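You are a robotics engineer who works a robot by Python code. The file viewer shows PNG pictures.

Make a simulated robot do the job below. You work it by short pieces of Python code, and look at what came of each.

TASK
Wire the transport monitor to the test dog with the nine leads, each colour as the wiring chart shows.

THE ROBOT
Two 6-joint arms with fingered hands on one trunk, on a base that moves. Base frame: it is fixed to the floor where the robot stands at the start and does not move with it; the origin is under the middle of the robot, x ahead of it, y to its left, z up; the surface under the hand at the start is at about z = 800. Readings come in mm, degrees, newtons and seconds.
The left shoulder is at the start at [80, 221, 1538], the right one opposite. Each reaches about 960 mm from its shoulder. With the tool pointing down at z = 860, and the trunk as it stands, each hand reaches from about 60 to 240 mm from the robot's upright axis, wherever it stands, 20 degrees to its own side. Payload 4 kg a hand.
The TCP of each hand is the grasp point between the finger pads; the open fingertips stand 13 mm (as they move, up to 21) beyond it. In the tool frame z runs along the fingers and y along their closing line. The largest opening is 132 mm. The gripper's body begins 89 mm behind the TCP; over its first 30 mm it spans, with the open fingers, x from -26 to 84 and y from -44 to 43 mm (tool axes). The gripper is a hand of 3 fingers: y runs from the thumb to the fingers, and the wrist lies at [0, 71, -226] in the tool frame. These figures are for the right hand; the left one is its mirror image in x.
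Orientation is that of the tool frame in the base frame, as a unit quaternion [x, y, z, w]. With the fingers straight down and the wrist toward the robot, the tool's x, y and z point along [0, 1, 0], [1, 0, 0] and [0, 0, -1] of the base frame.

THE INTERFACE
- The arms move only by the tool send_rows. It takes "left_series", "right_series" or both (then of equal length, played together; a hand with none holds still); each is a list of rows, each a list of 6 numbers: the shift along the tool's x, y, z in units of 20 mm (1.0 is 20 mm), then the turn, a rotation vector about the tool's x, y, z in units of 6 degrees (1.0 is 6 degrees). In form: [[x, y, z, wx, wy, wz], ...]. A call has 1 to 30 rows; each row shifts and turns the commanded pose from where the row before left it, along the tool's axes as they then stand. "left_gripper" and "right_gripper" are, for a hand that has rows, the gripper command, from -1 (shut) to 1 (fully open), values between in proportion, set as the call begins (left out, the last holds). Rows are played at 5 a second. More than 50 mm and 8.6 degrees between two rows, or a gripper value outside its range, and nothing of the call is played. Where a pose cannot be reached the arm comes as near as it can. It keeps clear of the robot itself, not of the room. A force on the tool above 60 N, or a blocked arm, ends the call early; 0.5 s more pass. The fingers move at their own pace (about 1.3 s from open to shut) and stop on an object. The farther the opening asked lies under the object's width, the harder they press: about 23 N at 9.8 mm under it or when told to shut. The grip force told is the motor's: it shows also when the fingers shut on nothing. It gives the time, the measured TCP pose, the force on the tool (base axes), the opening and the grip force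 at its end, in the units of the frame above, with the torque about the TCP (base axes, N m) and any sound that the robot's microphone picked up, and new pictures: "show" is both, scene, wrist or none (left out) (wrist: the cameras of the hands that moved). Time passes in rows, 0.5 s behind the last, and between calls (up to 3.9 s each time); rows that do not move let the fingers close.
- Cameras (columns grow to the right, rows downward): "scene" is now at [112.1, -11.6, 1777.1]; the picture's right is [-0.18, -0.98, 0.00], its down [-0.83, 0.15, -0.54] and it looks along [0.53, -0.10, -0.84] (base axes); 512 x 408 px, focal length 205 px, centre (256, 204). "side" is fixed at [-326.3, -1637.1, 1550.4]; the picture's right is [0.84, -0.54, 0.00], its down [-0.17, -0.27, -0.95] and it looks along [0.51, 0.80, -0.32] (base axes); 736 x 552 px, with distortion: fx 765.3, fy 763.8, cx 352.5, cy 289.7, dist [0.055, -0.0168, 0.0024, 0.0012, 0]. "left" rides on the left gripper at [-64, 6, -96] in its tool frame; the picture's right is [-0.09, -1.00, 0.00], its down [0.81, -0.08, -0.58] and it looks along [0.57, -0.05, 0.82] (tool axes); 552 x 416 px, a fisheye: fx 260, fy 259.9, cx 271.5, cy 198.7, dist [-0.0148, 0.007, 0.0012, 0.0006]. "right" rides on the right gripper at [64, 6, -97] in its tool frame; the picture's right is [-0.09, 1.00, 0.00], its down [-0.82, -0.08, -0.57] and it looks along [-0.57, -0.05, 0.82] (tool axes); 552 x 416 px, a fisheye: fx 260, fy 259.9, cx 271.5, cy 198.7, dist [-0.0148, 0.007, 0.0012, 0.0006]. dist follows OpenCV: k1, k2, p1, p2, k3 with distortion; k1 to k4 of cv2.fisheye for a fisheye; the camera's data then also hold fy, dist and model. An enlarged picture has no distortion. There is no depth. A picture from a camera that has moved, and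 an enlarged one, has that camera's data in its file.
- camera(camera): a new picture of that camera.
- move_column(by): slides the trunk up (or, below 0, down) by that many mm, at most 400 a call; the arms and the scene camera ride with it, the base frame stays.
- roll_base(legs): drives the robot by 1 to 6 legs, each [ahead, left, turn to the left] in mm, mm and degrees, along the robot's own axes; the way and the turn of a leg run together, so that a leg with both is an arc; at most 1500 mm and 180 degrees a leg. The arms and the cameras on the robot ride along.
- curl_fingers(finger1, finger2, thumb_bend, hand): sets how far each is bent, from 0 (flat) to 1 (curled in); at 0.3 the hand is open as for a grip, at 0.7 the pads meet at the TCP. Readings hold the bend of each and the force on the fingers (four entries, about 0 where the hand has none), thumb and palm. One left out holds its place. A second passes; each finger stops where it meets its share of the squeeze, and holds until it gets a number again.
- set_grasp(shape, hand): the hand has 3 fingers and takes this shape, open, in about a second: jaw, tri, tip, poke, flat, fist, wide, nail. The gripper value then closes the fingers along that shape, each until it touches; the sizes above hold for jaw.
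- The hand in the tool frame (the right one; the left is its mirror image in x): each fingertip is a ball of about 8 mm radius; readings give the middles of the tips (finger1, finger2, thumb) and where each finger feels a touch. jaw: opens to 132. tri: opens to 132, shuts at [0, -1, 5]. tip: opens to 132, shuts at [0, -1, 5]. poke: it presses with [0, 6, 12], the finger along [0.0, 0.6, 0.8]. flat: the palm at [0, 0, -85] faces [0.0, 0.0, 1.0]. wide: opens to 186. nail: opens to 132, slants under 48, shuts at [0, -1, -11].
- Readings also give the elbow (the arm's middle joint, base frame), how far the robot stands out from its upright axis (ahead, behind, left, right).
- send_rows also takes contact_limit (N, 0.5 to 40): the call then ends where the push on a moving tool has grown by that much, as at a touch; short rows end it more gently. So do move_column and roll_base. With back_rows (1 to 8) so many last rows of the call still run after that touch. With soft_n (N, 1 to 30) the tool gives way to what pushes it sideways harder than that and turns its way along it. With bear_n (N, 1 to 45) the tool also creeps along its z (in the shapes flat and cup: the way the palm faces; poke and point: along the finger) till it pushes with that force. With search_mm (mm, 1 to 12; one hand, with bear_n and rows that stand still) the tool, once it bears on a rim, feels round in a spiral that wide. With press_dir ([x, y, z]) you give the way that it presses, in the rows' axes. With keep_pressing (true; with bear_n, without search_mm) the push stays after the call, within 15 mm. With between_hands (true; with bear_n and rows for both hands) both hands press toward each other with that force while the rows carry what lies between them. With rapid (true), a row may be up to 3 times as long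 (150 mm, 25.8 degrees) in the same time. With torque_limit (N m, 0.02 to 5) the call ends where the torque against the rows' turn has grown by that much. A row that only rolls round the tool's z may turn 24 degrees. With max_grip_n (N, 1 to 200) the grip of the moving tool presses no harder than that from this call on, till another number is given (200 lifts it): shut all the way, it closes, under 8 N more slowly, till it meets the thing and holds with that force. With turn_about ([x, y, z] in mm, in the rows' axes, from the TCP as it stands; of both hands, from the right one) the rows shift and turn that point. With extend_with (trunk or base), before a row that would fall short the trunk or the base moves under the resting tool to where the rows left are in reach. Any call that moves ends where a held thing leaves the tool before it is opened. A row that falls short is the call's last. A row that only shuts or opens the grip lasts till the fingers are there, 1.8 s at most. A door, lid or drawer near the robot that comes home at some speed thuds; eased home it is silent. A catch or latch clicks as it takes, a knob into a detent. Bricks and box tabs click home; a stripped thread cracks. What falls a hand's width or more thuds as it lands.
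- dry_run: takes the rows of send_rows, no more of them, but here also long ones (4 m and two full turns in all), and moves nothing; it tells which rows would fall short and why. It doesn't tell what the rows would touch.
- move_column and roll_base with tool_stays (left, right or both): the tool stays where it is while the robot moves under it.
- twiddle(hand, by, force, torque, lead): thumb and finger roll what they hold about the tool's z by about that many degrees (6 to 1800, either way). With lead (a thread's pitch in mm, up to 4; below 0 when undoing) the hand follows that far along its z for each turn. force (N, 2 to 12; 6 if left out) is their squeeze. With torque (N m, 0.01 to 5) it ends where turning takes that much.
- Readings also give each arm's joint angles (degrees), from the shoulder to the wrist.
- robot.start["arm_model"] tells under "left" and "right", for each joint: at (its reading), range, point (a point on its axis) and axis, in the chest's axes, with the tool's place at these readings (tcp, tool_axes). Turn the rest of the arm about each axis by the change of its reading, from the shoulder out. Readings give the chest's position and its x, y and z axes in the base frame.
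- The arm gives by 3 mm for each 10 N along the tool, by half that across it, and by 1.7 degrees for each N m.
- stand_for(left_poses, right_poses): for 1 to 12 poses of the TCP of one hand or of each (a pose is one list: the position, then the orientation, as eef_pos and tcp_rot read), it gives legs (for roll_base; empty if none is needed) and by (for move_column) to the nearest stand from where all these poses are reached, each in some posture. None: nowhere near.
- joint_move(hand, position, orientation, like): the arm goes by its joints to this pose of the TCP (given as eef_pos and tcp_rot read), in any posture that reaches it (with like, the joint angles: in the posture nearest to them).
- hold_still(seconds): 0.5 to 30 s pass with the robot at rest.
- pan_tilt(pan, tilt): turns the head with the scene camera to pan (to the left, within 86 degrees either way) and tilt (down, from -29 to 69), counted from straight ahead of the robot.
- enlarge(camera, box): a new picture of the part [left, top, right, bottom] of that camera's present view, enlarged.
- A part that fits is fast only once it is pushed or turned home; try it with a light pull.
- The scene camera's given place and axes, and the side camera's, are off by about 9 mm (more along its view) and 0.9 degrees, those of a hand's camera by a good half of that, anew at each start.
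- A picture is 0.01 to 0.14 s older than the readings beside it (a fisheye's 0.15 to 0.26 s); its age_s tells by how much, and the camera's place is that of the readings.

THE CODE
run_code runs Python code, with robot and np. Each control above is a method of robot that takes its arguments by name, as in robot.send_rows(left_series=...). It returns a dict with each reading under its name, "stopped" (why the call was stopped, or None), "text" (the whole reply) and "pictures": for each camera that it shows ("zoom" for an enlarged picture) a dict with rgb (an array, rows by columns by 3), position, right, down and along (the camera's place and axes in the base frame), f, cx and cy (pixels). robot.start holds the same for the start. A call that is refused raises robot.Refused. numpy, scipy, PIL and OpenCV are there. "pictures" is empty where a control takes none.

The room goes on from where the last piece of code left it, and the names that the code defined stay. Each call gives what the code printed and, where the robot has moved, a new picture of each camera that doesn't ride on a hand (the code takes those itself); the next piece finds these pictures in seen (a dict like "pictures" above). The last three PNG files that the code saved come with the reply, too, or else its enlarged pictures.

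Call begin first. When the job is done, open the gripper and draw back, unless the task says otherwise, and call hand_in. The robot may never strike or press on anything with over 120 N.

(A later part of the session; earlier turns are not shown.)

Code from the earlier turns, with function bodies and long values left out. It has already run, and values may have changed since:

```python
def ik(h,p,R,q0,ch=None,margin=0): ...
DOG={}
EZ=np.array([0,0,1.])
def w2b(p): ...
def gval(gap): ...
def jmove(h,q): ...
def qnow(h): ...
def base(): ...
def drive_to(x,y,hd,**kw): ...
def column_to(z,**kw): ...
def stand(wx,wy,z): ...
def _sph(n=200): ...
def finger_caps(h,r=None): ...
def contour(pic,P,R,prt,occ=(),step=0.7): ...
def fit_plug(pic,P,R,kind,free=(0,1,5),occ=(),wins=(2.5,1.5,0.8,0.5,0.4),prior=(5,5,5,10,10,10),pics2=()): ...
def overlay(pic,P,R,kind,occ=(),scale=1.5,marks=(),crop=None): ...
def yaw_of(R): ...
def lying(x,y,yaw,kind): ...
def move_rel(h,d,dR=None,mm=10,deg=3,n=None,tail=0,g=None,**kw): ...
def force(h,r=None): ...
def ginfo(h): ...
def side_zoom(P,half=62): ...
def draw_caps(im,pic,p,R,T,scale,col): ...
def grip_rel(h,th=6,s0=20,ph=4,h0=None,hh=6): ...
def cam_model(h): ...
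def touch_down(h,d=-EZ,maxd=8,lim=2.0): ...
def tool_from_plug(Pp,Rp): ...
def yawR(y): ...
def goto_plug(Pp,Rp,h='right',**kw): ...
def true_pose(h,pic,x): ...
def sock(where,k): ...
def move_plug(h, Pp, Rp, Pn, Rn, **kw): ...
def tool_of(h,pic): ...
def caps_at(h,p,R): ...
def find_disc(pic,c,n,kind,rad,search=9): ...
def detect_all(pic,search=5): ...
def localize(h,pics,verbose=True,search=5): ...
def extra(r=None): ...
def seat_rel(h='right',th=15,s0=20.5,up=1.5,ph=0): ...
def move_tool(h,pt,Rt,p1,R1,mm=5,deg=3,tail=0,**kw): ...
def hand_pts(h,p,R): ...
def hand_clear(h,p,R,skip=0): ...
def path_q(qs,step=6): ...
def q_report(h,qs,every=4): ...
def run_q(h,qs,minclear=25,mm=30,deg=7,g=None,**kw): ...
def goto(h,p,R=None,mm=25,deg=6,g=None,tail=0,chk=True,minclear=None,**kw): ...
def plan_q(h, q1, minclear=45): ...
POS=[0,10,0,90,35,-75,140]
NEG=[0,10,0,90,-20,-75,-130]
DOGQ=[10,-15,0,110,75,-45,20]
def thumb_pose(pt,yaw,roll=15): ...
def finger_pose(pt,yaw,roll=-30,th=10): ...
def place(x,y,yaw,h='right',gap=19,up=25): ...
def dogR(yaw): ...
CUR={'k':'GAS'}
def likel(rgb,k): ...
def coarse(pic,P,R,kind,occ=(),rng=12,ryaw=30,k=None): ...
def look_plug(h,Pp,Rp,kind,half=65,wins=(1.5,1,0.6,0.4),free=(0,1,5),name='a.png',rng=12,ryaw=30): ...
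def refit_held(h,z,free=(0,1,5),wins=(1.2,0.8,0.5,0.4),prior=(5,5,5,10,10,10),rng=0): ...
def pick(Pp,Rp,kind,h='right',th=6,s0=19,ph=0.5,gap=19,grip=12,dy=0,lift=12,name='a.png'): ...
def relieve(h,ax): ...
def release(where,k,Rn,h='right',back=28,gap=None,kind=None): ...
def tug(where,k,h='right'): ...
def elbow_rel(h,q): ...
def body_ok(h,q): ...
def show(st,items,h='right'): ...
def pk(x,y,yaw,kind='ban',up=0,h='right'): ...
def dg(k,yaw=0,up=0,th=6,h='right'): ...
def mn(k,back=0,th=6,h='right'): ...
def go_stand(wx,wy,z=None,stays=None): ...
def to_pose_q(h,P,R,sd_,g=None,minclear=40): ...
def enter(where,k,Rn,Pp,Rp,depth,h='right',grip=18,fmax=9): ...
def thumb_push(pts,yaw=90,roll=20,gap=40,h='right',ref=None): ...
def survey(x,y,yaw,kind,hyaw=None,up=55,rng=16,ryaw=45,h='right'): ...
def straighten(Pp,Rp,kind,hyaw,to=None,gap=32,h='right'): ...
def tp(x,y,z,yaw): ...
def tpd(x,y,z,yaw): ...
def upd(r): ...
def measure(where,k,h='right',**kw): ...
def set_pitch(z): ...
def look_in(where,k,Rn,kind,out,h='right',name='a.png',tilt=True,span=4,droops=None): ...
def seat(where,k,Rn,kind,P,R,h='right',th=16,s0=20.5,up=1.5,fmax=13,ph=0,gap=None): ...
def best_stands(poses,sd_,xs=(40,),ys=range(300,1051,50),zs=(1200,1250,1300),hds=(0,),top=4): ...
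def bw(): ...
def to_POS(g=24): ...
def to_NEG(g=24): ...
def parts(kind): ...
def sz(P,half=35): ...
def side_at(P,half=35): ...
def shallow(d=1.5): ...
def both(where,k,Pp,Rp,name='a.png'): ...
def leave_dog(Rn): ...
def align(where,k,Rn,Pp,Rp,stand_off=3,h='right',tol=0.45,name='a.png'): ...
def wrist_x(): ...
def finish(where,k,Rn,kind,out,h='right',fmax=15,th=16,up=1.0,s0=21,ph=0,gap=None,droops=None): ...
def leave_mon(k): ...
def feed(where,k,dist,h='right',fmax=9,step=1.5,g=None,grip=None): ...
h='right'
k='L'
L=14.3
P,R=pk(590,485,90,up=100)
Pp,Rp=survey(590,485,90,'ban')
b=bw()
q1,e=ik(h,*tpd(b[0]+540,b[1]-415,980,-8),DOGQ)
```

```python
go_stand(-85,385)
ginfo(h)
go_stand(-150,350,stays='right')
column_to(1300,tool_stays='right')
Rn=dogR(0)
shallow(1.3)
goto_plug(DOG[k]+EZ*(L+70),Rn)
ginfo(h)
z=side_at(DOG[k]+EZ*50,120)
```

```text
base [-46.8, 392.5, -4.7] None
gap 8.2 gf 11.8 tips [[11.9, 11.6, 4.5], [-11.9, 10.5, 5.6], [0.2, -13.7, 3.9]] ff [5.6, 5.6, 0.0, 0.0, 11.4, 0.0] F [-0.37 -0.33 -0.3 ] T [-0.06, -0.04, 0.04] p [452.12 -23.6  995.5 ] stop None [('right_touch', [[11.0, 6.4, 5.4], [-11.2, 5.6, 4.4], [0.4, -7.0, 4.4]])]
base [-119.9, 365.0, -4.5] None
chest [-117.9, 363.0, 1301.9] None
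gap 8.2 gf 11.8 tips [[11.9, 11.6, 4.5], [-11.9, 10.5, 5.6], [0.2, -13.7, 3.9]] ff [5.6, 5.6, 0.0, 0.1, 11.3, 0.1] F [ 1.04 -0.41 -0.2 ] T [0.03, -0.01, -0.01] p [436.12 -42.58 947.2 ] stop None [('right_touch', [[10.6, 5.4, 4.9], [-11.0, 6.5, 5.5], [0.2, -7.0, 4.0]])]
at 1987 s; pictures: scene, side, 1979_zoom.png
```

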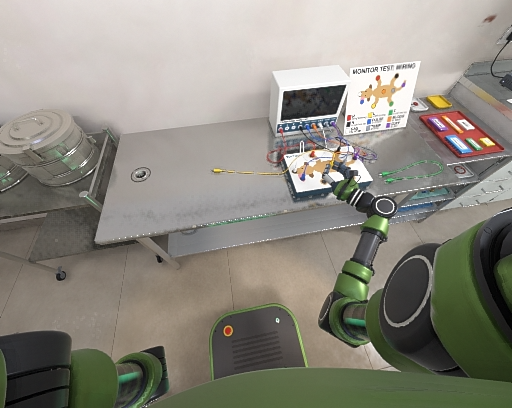

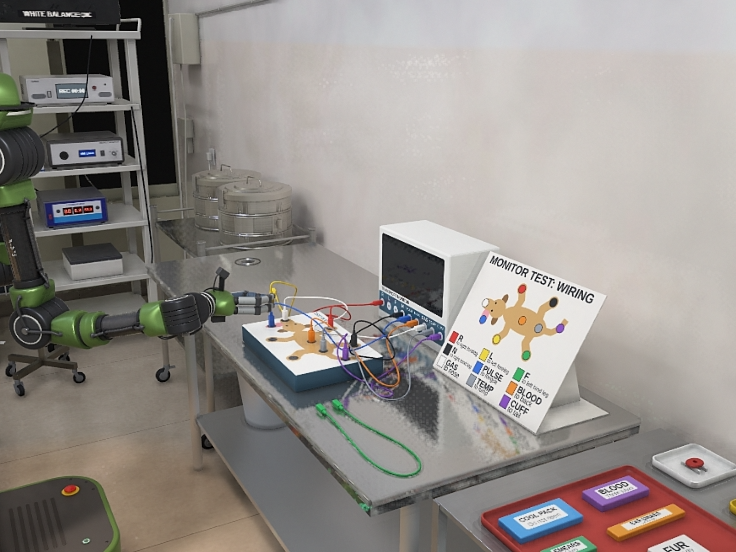

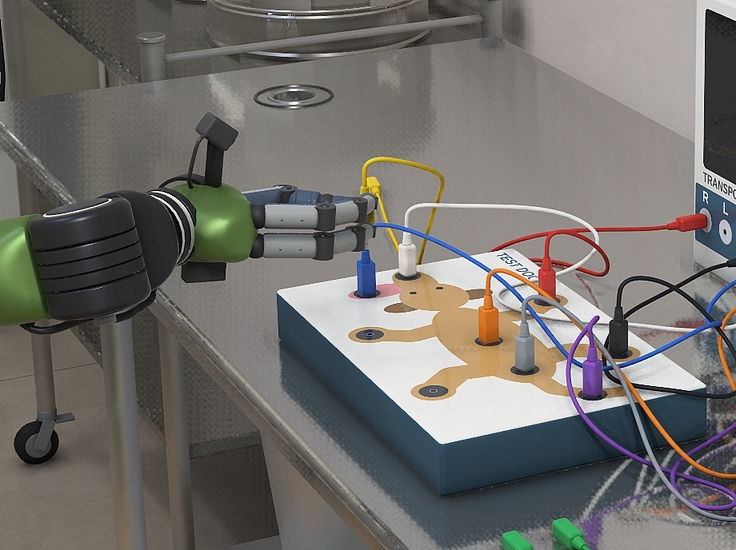

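```python
goto_plug(DOG[k]+EZ*(L+18),Rn,tail=3,mm=8)
ginfo(h)
Pp,Rp,tip=measure('d',k,wins=(3,2,1,0.5,0.4))
both('d',k,Pp,Rp)
```

```text
gap 8.2 gf 12.3 tips [[11.9, 11.6, 4.5], [-11.9, 10.5, 5.6], [0.2, -13.7, 3.9]] ff [5.6, 5.5, 0.0, 0.0, 11.1, 0.0] F [ 0.03  0.05 -0.45] T [0.0, 0.02, -0.02] p [436.72 -45.94 896.6 ] stop None [('right_touch', [[10.0, 5.2, 5.3], [-10.5, 5.8, 5.1], [-0.1, -6.6, 4.1]])]
loc ['dL', 'dF', 'dL*'] [1.96 0.82 2.25] [-0.01 -0.06  0.03 -0.4  -0.32] sd [0.41 0.33 0.43] rms 0.78
held t [-16.19  -0.84  10.34] axis [-0.99 -0.03  0.1 ] moved [ 0.16 -0.49 -0.02] inl 0.88 84
socket - tip (work) [ -1.     0.08 -18.99] axis [-0.    0.02 -1.  ] top [-1.   -0.01  0.  ] cam-eef [ 0.62  0.75 -0.72]
at 1989 s; pictures: scene, side, a.png
```

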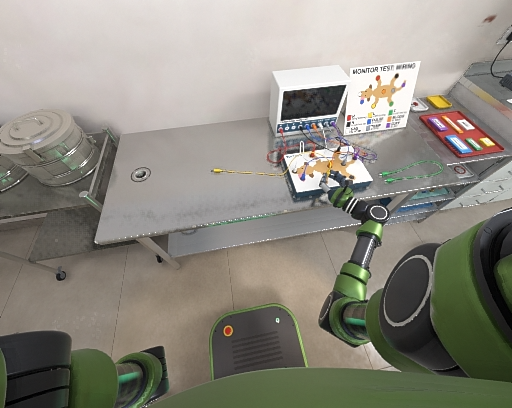

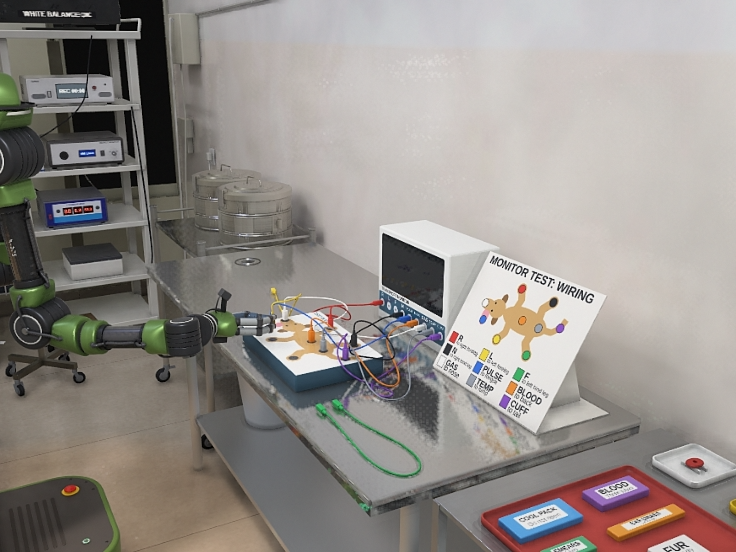

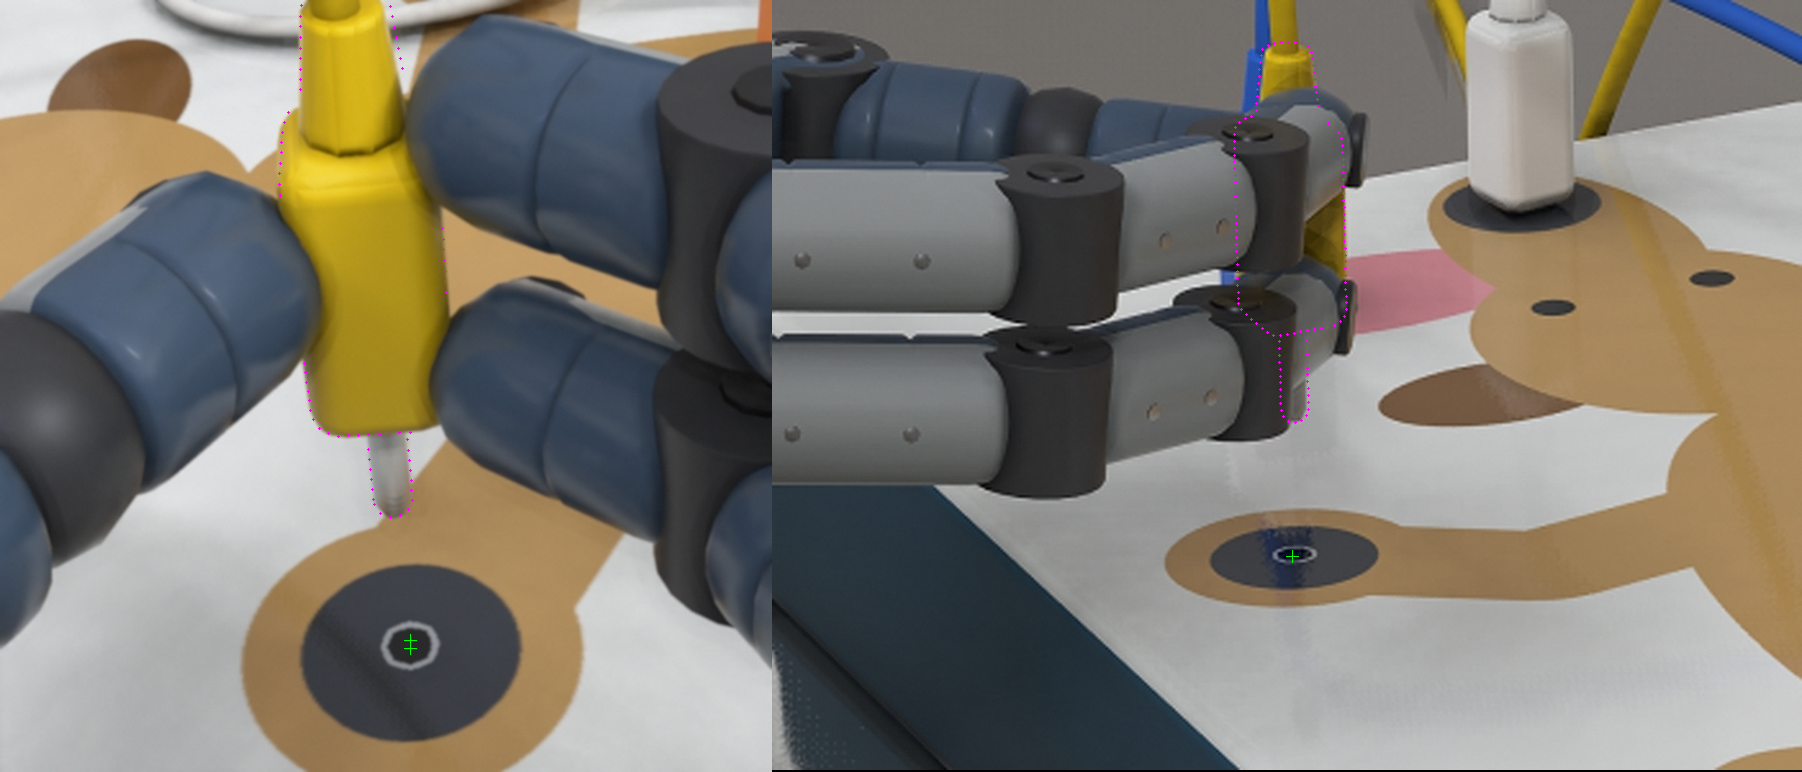

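```python
res=enter('d',k,Rn,Pp,Rp,depth=7.5,grip=16,fmax=7)
```

```text
loc ['dF', 'dL*'] [2.36 0.42 2.88] [ 0.04 -0.07 -0.04 -0.07 -0.29] sd [0.52 0.31 0.54] rms 0.95
held t [-16.35  -0.83  10.36] axis [-0.99 -0.03  0.1 ] moved [-0.17  0.01  0.02] inl 0.84 87
socket - tip (work) [ 0.41  0.55 -1.45] axis [-0.   -0.01 -1.  ] top [-1.  0.  0.] cam-eef [0.03 1.07 1.01]
loc ['dF', 'dL*'] [2.04 0.25 1.42] [ 0.04 -0.06 -0.03  0.   -0.28] sd [0.51 0.31 0.51] rms 0.65
held t [-16.24  -0.85  10.35] axis [-0.99 -0.03  0.1 ] moved [ 0.11 -0.02 -0.01] inl 0.85 84
socket - tip (work) [-0.42 -0.18 -1.68] axis [ 0.01 -0.   -1.  ] top [-1.    0.   -0.01] cam-eef [-0.21 -0.44 -0.05]
loc ['dF', 'dL*'] [1.86 0.79 2.85] [ 0.03 -0.07 -0.02 -0.09 -0.17] sd [0.51 0.31 0.53] rms 0.87
held t [-16.22  -0.85  10.34] axis [-0.99 -0.03  0.1 ] moved [ 0.02 -0.   -0.  ] inl 0.85 84
socket - tip (work) [ 0.09 -0.88 -2.22] axis [-0.    0.01 -1.  ] top [-1.  0.  0.] cam-eef [-0.21 -0.47  0.03]
loc ['dL', 'dF', 'dL*'] [2.44 0.75 2.32] [ 0.01 -0.07  0.01 -0.46 -0.42] sd [0.41 0.31 0.4 ] rms 0.87
held t [-16.2   -0.84  10.34] axis [-0.99 -0.03  0.1 ] moved [ 0.03  0.01 -0.  ] inl 0.85 84
socket - tip (work) [ 0.09  0.35 -2.48] axis [ 0. -0. -1.] top [-1.  0. -0.] cam-eef [ 0.22  0.01 -0.57]
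feed (mm, axial N, side N) [(1.5, -0.1, 0.1), (3.0, -0.3, 0.4), (4.5, 0.3, 0.4), (6.0, 0.9, 1.1)]
loc ['dF', 'dL*'] [3.07 0.75 1.01] [ 0.06 -0.06 -0.02  0.1  -0.31] sd [0.51 0.31 0.49] rms 0.85
held t [-16.51  -1.73  10.37] axis [-0.99 -0.05  0.1 ] moved [-0.31 -0.89  0.02] inl 0.96 84
socket - tip (work) [-0.5  -0.07  2.71] axis [ 0.    0.02 -1.  ] top [-1.  0. -0.] cam-eef [0.34 0.85 0.57]
feed (mm, axial N, side N) [(1.5, 2.3, 1.2), (3.0, 3.9, 1.0), (4.5, 2.6, 0.8), (6.0, 3.7, 0.7), (6.8, 4.0, 0.5)]
gap 8.8 gf 16.4 tips [[11.4, 11.1, 4.8], [-11.7, 11.6, 4.8], [0.2, -13.7, 3.9]] ff [8.5, 6.5, 0.0, 0.0, 15.6, 0.0] F [0.08 0.48 3.96] T [0.0, -0.07, 0.05] p [436.35 -45.17 868.6 ] stop None [('right_touch', [[11.1, 5.7, 5.3], [-10.7, 5.4, 4.1], [-0.1, -7.2, 3.6]])]
loc ['dF'] [2.74 0.53 1.59] [-0.02 -0.05  0.05  0.1   0.25] sd [0.92 1.02 0.91] rms 0.89
held t [-15.77  -1.55  10.29] axis [-0.99 -0.05  0.16] moved [ 0.73  0.17 -0.08] inl 0.9 87
socket - tip (work) [-0.96  0.29  8.46] axis [ 0.06  0.01 -1.  ] top [-1.    0.   -0.06] cam-eef [-0.15 -0.3  -0.66]
at 2004 s; pictures: scene, side, a.png
```

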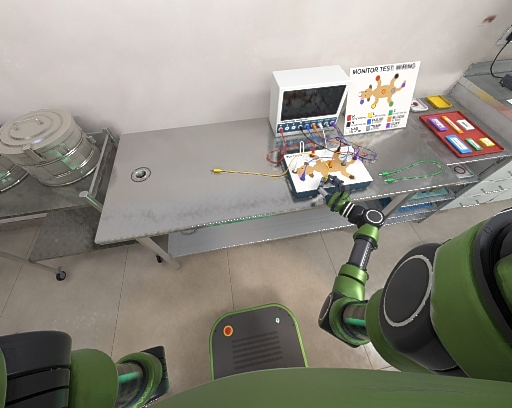

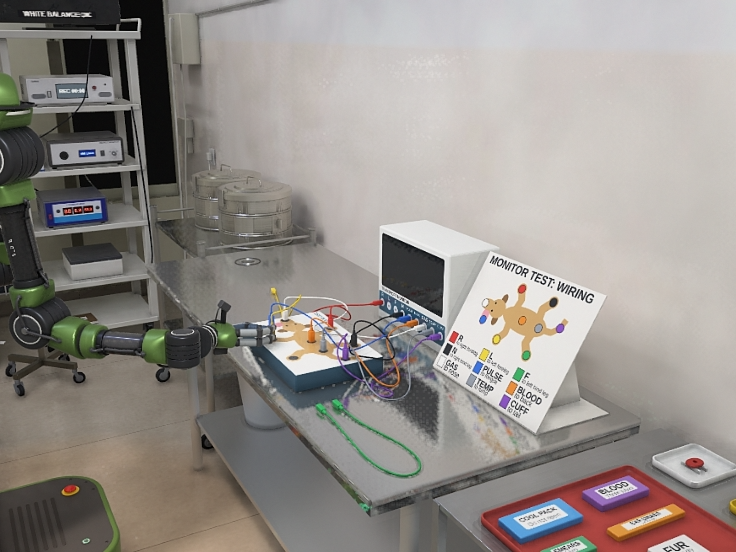

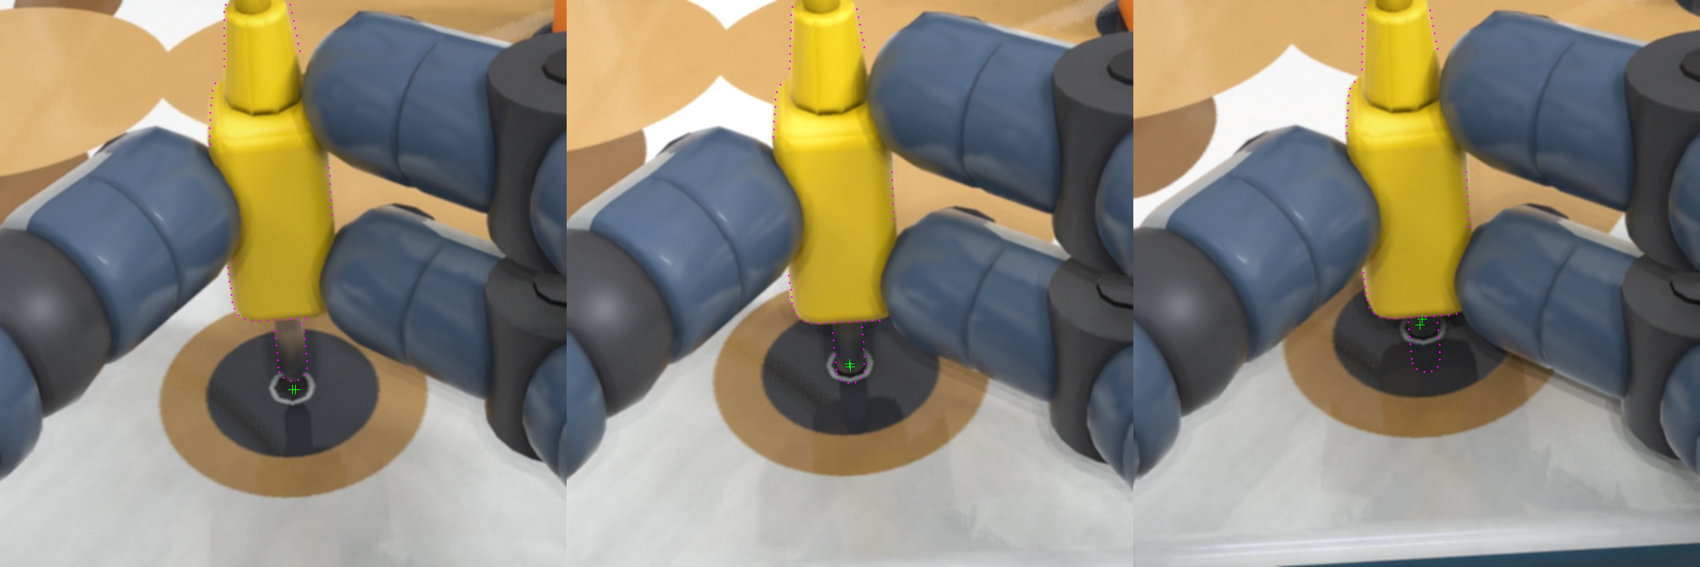

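```python
out=finish('d',k,Rn,'ban',out=L-8.4,fmax=22)
print(out)
```

```text
loc ['dF', 'dL*'] [2.28 1.95 2.58] [ 0.06 -0.08  0.01  0.03 -0.22] sd [0.63 0.35 0.56] rms 0.99
[(0, 0.82, 6.5)]
stands off 6.54 side 0.04 roll -7 droop 0 yaw -1.4 inl 0.82
loc ['dF', 'dL*'] [2.66 1.65 0.91] [ 0.06 -0.06 -0.01  0.11 -0.21] sd [0.49 0.35 0.52] rms 0.82
gap 17.1 gf 0.0 tips [[11.1, 17.4, 5.8], [-12.2, 17.0, 5.0], [0.4, -18.3, 4.4]] ff [0.0, 0.0, 0.1, 0.0, 0.1, 0.0] F [0.2  0.01 0.14] T [0.0, 0.04, -0.01] p [440.25 -45.03 874.  ] stop None []
gap 8.9 gf 20.2 tips [[12.0, 11.0, 4.8], [-12.2, 13.2, 4.7], [0.0, -11.3, 2.7]] ff [7.9, 9.9, 0.0, 0.1, 16.6, 0.0] F [ 0.37 -0.94  0.5 ] T [-0.08, -0.01, -0.01] p [440.49 -45.41 874.  ] stop None [('right_touch', [[7.5, 8.2, 6.0], [-11.4, 6.5, 4.7], [0.4, -5.3, 3.0]])]
NOTE ['heard: snap']
feed (mm, axial N, side N) [(1.5, 3.6, 1.9), (3.0, 6.5, 1.9), (4.5, 7.6, 1.9), (6.0, 8.4, 1.9), (7.5, 10.3, 2.1), (9.0, 10.6, 2.5), (10.5, 8.4, 1.8), 'snap', (12.0, 9.7, 2.6), (13.5, 12.6, 3.3), (15.0, 15.3, 2.3)]
gap 10.4 gf 19.8 tips [[12.0, 9.9, 4.5], [-12.0, 12.1, 3.6], [-0.3, -12.1, 3.1]] ff [12.3, 11.0, 0.1, 0.0, 18.9, 0.0] F [ 2.11 -1.03 15.27] T [-0.08, -0.08, -0.03] p [440.68 -45.29 866.4 ] stop None [('right_touch', [[8.2, 6.8, 5.0], [-10.7, 6.0, 4.2], [0.3, -5.8, 3.0]])]
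loc ['dF', 'dL*'] [1.25 1.7  3.11] [ 0.06 -0.07 -0.02 -0.1  -0.3 ] sd [0.52 0.36 0.55] rms 0.96
[(0, 0.69, 0.1)]
stands off 0.09 side 0.27 roll -2 droop 0 yaw -0.1 inl 0.69
sounds [(2024.5, ['heard: snap'])]
0.09137062034540122
at 2035 s; pictures: scene, side, a.png
```

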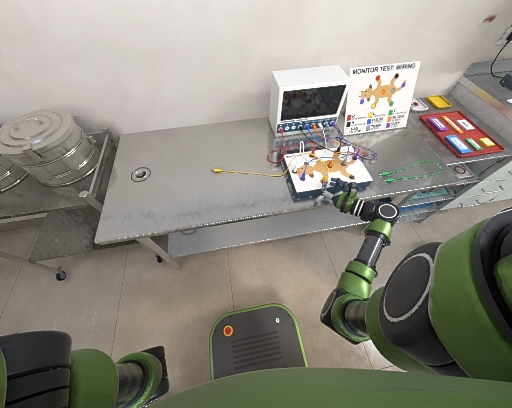

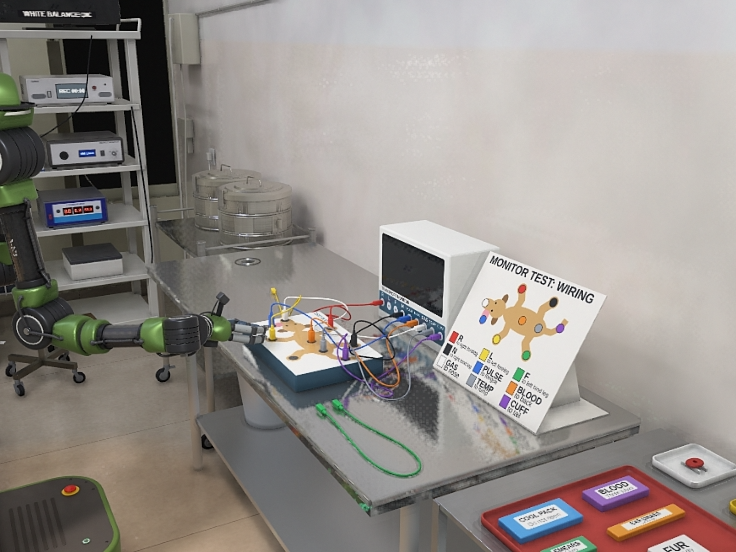

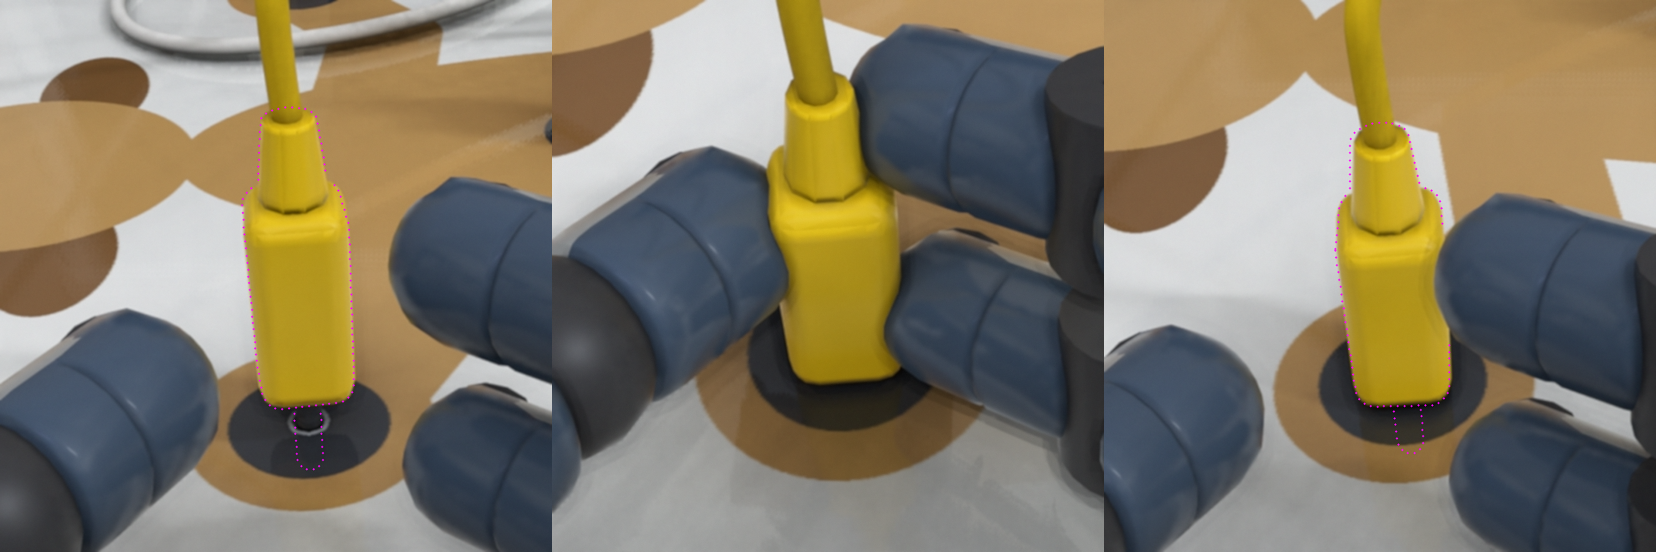

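```python
move_rel(h,Rn[:,2]*12+EZ*10,mm=8); move_rel(h,EZ*125,mm=15,tail=1)
ginfo(h)
print('POS picks'); 
for (x,y) in ((427,-341),(465,-341)):
    best_stands([pk(x,y,90),pk(x,y,90,up=55)],POS,xs=(-150,-100,-50),ys=range(-50,251,50),zs=(1300,1350),top=3)
print('NEG picks of twin')
for (x,y,yw) in ((465,-341,90),(465,-341,45),(560,-450,60),(600,-470,45),(620,-500,30),(620,-500,60)):
    print(x,y,yw); best_stands([pk(x,y,yw),pk(x,y,yw,up=55)],NEG,xs=(-100,-50,0,40),ys=range(-600,-199,100),zs=(1300,1400),top=2)
print('dog F')
for st in [(-150,175,1300),(-150,225,1300),(-150,275,1300)]:
    show(st,[('F yaw%d'%y,dg('F',y),DOGQ) for y in (0,10)])
z=side_at(w2b([520,-450,810]),200)
```

```text
gap 18.7 gf 0.0 tips [[11.6, 17.0, 5.2], [-12.1, 16.3, 5.7], [-0.1, -18.3, 4.4]] ff [0.1, 0.1, 0.0, 0.0, 0.1, 0.1] F [-0.18  0.89 -0.7 ] T [0.03, 0.0, 0.01] p [ 400.73  -45.4  1010.4 ] stop None []
POS picks
    (34, 192, -100, 250, 1350, 0, array([ 47.,  29.,  67.,  33., -73., 132.]))
    (31, 191, -150, 250, 1300, 0, array([ 44.,  36.,  63.,  31., -74., 137.]))
    (31, 191, -100, 200, 1350, 0, array([ 44.,  23.,  77.,  31., -74., 137.]))
    (33, 184, -100, 250, 1350, 0, array([ 45.,  34.,  58.,  32., -69., 132.]))
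    (33, 177, -50, 250, 1350, 0, array([ 48.,  28.,  69.,  33., -75., 131.]))
    (31, 175, -100, 250, 1300, 0, array([ 45.,  35.,  66.,  31., -76., 137.]))
NEG picks of twin
465 -341 90
    (41, 193, 0, -500, 1400, 0, array([ -47.,   13.,   83.,  -27.,  -66., -127.]))
    (40, 193, 40, -600, 1400, 0, array([ -58.,   22.,   70.,  -32.,  -67., -114.]))
465 -341 45
    (34, 167, -100, -200, 1400, 0, array([ -14.,    6.,   92.,  -32.,  -73., -117.]))
    (32, 167, -50, -200, 1400, 0, array([ -15.,   -2.,  100.,  -32.,  -75., -116.]))
560 -450 60
    (42, 199, -100, -400, 1400, 0, array([ -19.,   24.,   67.,  -29.,  -62., -122.]))
    (41, 199, -50, -400, 1400, 0, array([ -21.,   16.,   79.,  -29.,  -66., -122.]))
600 -470 45
    (40, 199, -50, -300, 1400, 0, array([  -8.,   18.,   75.,  -30.,  -67., -119.]))
    (37, 199, -100, -200, 1400, 0, array([   3.,   27.,   62.,  -26.,  -58., -128.]))
620 -500 30
    (41, 199, -50, -200, 1400, 0, array([   4.,   23.,   69.,  -32.,  -66., -116.]))
    (38, 196, 0, -200, 1400, 0, array([   5.,   14.,   81.,  -31.,  -69., -118.]))
620 -500 60
    (40, 199, -50, -400, 1400, 0, array([ -13.,   23.,   68.,  -26.,  -60., -128.]))
    (40, 199, 0, -500, 1400, 0, array([ -25.,   20.,   72.,  -31.,  -67., -117.]))
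dog F
stand (-150, 175, 1300)
    F yaw0 [ 34.  -6.  97.  85. -74.   6.] err 0.0 margin 41 arm 130 body 64
    F yaw10 [ 38.  -1.  91.  85. -88.   4.] err 0.0 margin 27 arm 117 body 92
stand (-150, 225, 1300)
    F yaw0 [ 41.  -2.  92.  85. -80.   5.] err 0.0 margin 35 arm 130 body 87
    F yaw10 [ 43.   4.  85.  85. -93.   3.] err 0.0 margin 22 arm 117 body 114
stand (-150, 275, 1300)
    F yaw0 [ 46.   4.  86.  85. -86.   4.] err 0.0 margin 29 arm 130 body 109
    F yaw10 [ 48.  10.  78.  85. -98.   1.] err 0.1 margin 17 arm 117 body 135
Traceback (most recent call last):
  File "code204", line 12, in <module>
    z=side_at(w2b([520,-450,810]),200)
  File "code147", line 18, in side_at
    u,v=project(corr(seen['side'],np.zeros(6),XS),P)[0]; return corr(zoom('side',[u-half,v-half*0.75,u+half,v+half*0.75]),np.zeros(6),XS)
                                                                     ~~~~^^^^^^^^^^^^^^^^^^^^^^^^^^^^^^^^^^^^^^^^^^^^^^^^
Refused: 566.2013310204783 is not a number from 0 to 552
at 2039 s; pictures: scene, side
```

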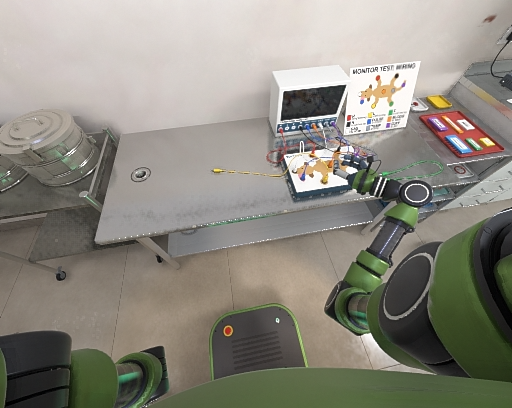

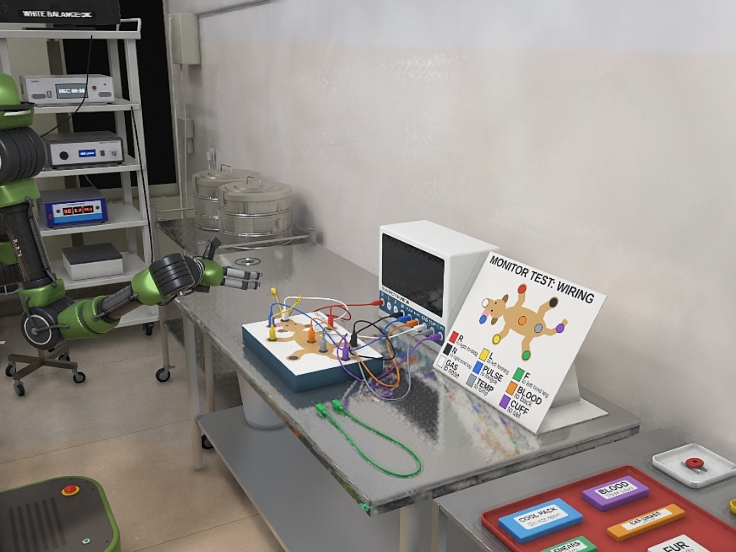

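```python
k='F'; CUR['k']=k; L=14.3
column_to(1350)
go_stand(-110,230)
q1,e=ik(h,*pk(427,-341,90,up=220),POS); print(q1,e)
run_q(h,[q1],mm=20,deg=6)
P,R=pk(427,-341,90,up=100); goto(h,P,R,g=gval(24))
Pp,Rp=survey(427,-341,90,'ban')
```

```text
chest [-118.6, 362.1, 1349.5] None
base [-88.3, 232.2, -4.8] None
[ 45.19  38.17   0.    90.17  30.71 -99.71 150.53] 0.11534790958742916
q [ 45.2  38.1   0.   90.4  31.  -99.9 150.5] min clear 129
plug [ 426.1  -342.91  806.  ] yaw 90.3 score 0.8 inl 0.89 169 cam-eef [-0.88  1.25 -1.53]
at 2051 s; pictures: scene, side, a.png
```

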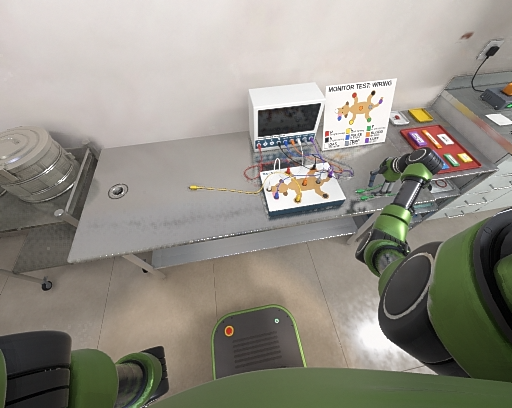

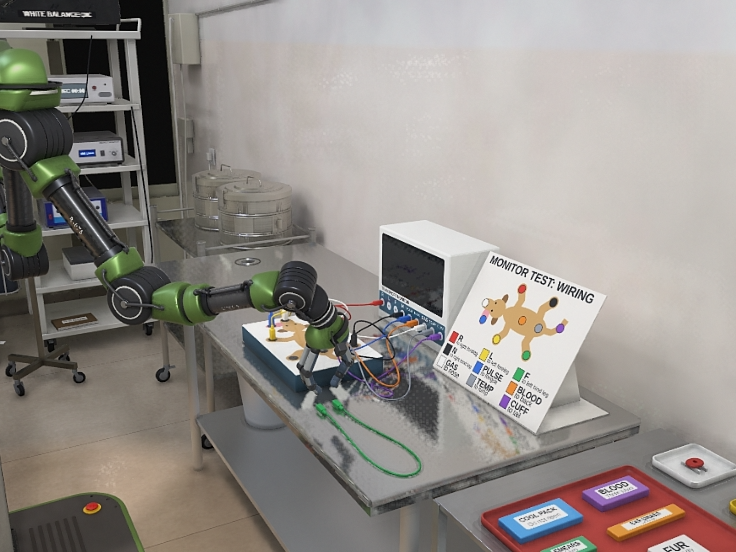

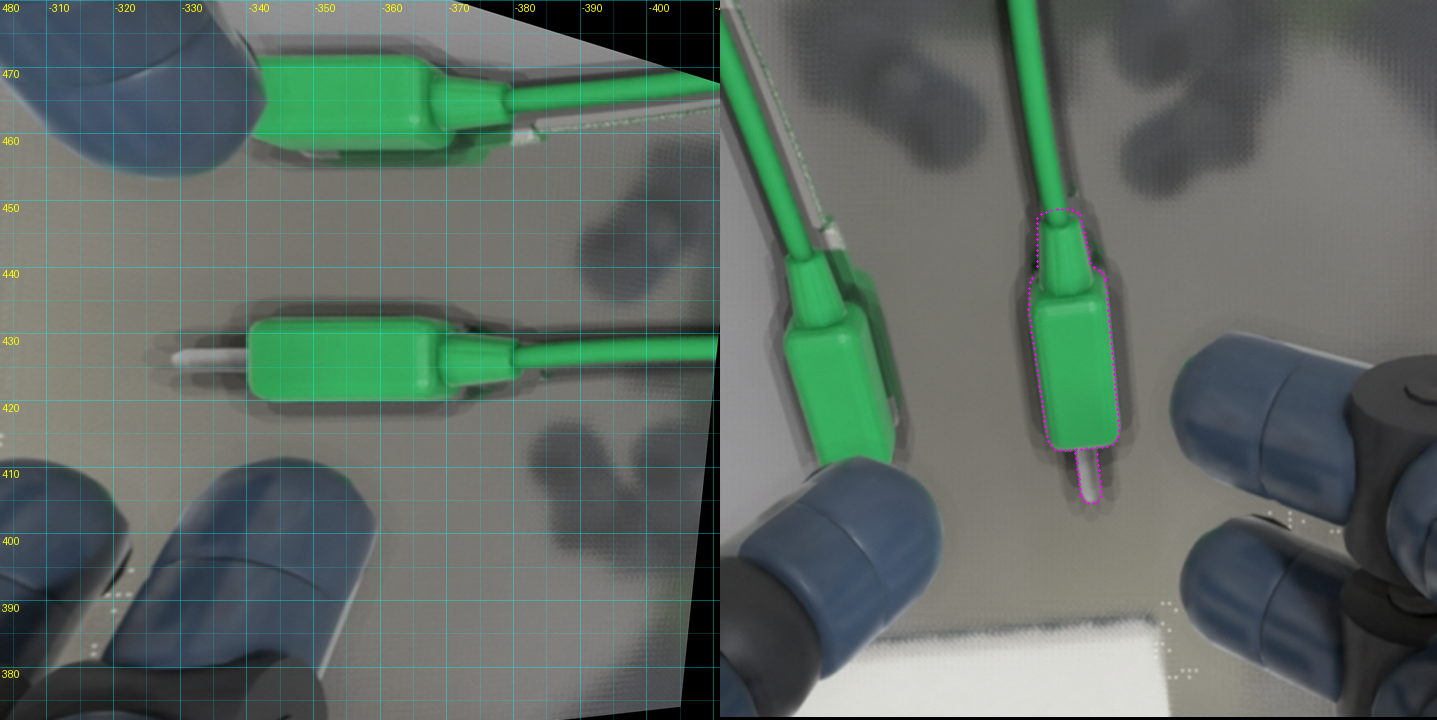

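```python
r=pick(Pp,Rp,'ban',s0=17.5)
for (x,y,z_) in ((470,-300,980),(470,-260,980),(480,-230,990)):
    show((-110,230,1350),[('%d %d'%(x,y),tpd(x,y,z_,yw),DOGQ) for yw in (-8,5)])
```

```text
plug [ 426.05 -341.45  806.  ] yaw 90.4 score 0.86 inl 0.96 166 cam-eef [ 0.53 -0.95  0.9 ]
gap 18.6 gf 0.0 tips [[12.2, 17.4, 5.6], [-11.8, 17.0, 5.3], [-1.1, -18.5, 3.5]] ff [0.5, 0.0, 0.0, 0.1, 0.1, 0.0] F [-0.01  0.02  1.06] T [0.0, 0.01, 0.01] p [ 426.47 -359.05  815.9 ] stop None [('right_touch', [[15.3, 15.8, 15.1], None, None])]
gap 10.0 gf 11.7 tips [[12.3, 12.2, 4.7], [-11.9, 11.6, 4.7], [0.2, -11.7, 3.4]] ff [5.5, 5.7, 0.0, 0.0, 11.1, 0.1] F [-0.04 -0.06  0.35] T [0.0, 0.0, 0.0] p [ 426.38 -359.16  815.5 ] stop None [('right_touch', [[10.6, 7.7, 4.9], [-10.4, 6.5, 5.3], [0.6, -5.7, 3.7]])]
held t [-17.53  -0.29  11.69] axis [-0.99 -0.02  0.1 ] moved [-0.7  -0.55  0.07] inl 0.79 94
gap 10.0 gf 12.3 tips [[12.3, 12.2, 4.7], [-11.9, 11.6, 4.7], [0.2, -11.7, 3.4]] ff [5.3, 5.7, 0.0, 0.1, 11.0, 0.0] F [-0.18  0.23  0.25] T [0.01, 0.04, 0.01] p [ 426.27 -360.27  827.9 ] stop None [('right_touch', [[11.2, 6.9, 5.3], [-11.4, 6.2, 4.9], [0.5, -6.4, 4.2]])]
held t [-17.47  -0.31  11.68] axis [-0.99 -0.03  0.1 ] moved [ 0.06 -0.02 -0.01] inl 0.68 94
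stand (-110, 230, 1350)
    470 -300 [ 53.   8.  95.  83. -86.  16.] err 0.1 margin 29 arm 217 body 119
    470 -300 [  55.   16.   85.   86. -101.   12.] err 0.0 margin 14 arm 210 body 144
stand (-110, 230, 1350)
    470 -260 [ 49.   3. 101.  82. -83.  18.] err 0.0 margin 32 arm 217 body 103
    470 -260 [ 52.  11.  92.  86. -98.  14.] err 0.1 margin 17 arm 210 body 130
stand (-110, 230, 1350)
    480 -230 [ 45.   1. 105.  81. -79.  20.] err 0.0 margin 36 arm 216 body 97
    480 -230 [ 49.   8.  96.  85. -95.  17.] err 0.0 margin 20 arm 215 body 126
at 2060 s; pictures: scene, side, a.png
```

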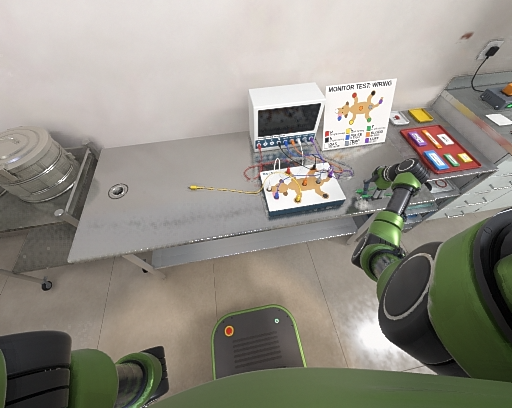

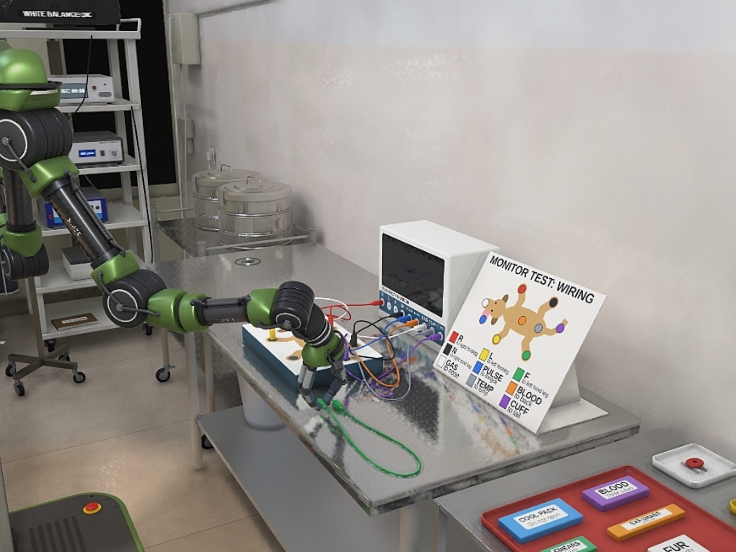

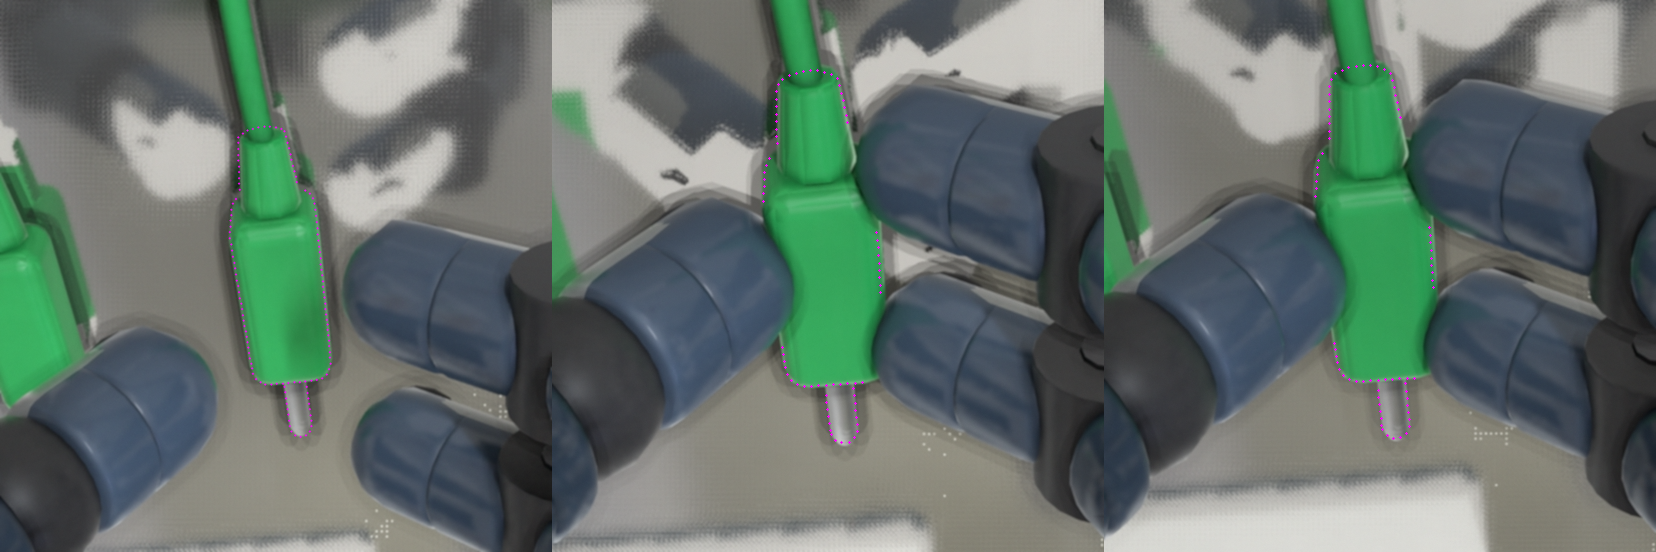

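```python
goto_plug(w2b([430,-341,860]), yawR(92))
goto_plug(w2b([455,-335,915]), yawR(98))
q1,e=ik(h,*tpd(470,-300,975,-8),DOGQ); print(q1,e)
run_q(h,[q1],mm=20,deg=6)
ginfo(h)
z=side_at(w2b([500,-350,880]),130)
```

```text
[ 52.84   7.55   0.    94.88  83.13 -85.45  15.67] 0.052517486128588406
q [ 52.9   7.8   0.   94.4  83.1 -85.6  15.2] min clear 79
gap 9.5 gf 12.4 tips [[12.3, 12.2, 4.7], [-11.9, 11.6, 4.7], [0.2, -11.7, 3.4]] ff [6.2, 5.3, 0.0, 0.0, 11.3, 0.0] F [ 0.17  0.32 -0.8 ] T [0.0, 0.01, 0.02] p [ 465.85 -300.16  991.1 ] stop None [('right_touch', [[10.8, 5.9, 5.4], [-10.9, 5.7, 5.3], [0.4, -5.9, 4.3]])]
at 2069 s; pictures: scene, side, 2072_zoom.png
```

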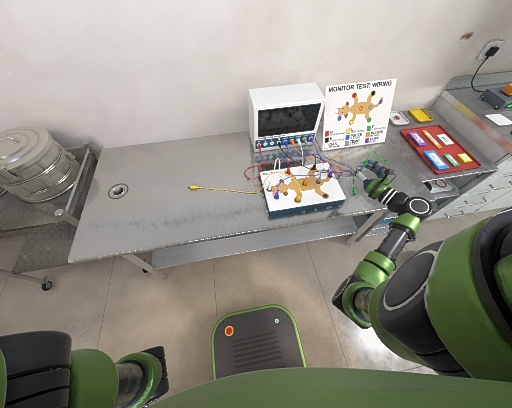

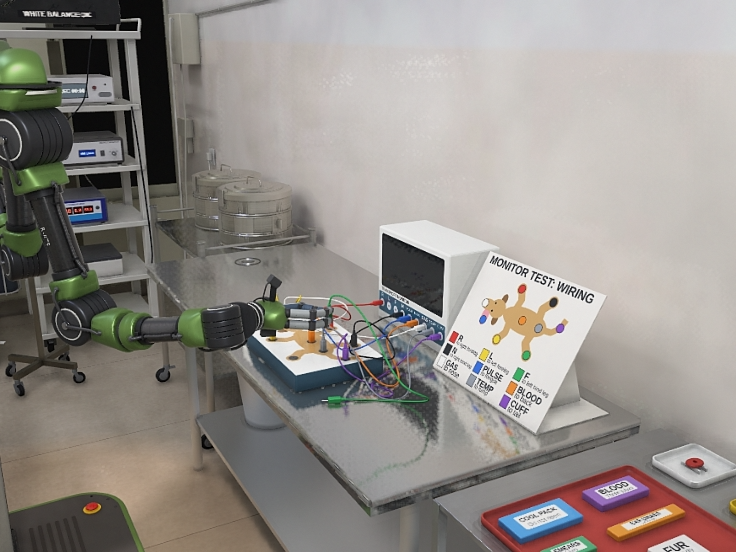

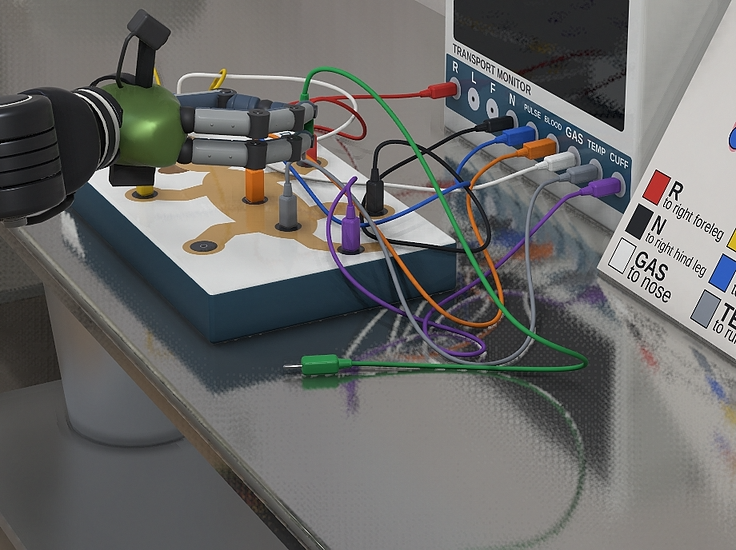

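```python
go_stand(-150,260,stays='right')
Rn=dogR(0)
shallow(1.3)
goto_plug(DOG[k]+EZ*(L+95),Rn)
column_to(1300,tool_stays='right')
goto_plug(DOG[k]+EZ*(L+18),Rn,tail=3,mm=8)
ginfo(h)
Pp,Rp,tip=measure('d',k,wins=(3,2,1,0.5,0.4))
both('d',k,Pp,Rp)
```

```text
base [-127.4, 272.4, -4.8] None
chest [-126.9, 274.9, 1300.5] None
gap 9.5 gf 12.0 tips [[12.3, 12.2, 4.7], [-11.9, 11.6, 4.7], [-0.3, -13.1, 4.3]] ff [6.1, 4.9, 0.0, 0.0, 11.0, 0.0] F [ 0.15  0.19 -0.13] T [-0.01, -0.03, 0.01] p [ 435.85 -170.5   893.9 ] stop None [('right_touch', [[11.0, 5.9, 3.5], [-10.8, 5.3, 5.4], [-0.5, -6.2, 4.5]])]
loc ['mL', 'dF', 'mF', 'mTEMP', 'dF*'] [2.25 0.91 2.95] [-0.02 -0.05 -0.02 -0.49 -0.41] sd [0.57 0.26 1.02] rms 0.87
held t [-16.12  -0.29  10.34] axis [-0.99 -0.01  0.1 ] moved [ 0.44  0.02 -0.05] inl 0.92 89
socket - tip (work) [ -0.31   0.32 -16.22] axis [ 0.   -0.01 -1.  ] top [-1.    0.01 -0.  ] cam-eef [ 0.78  1.33 -0.92]
at 2078 s; pictures: scene, side, a.png
```

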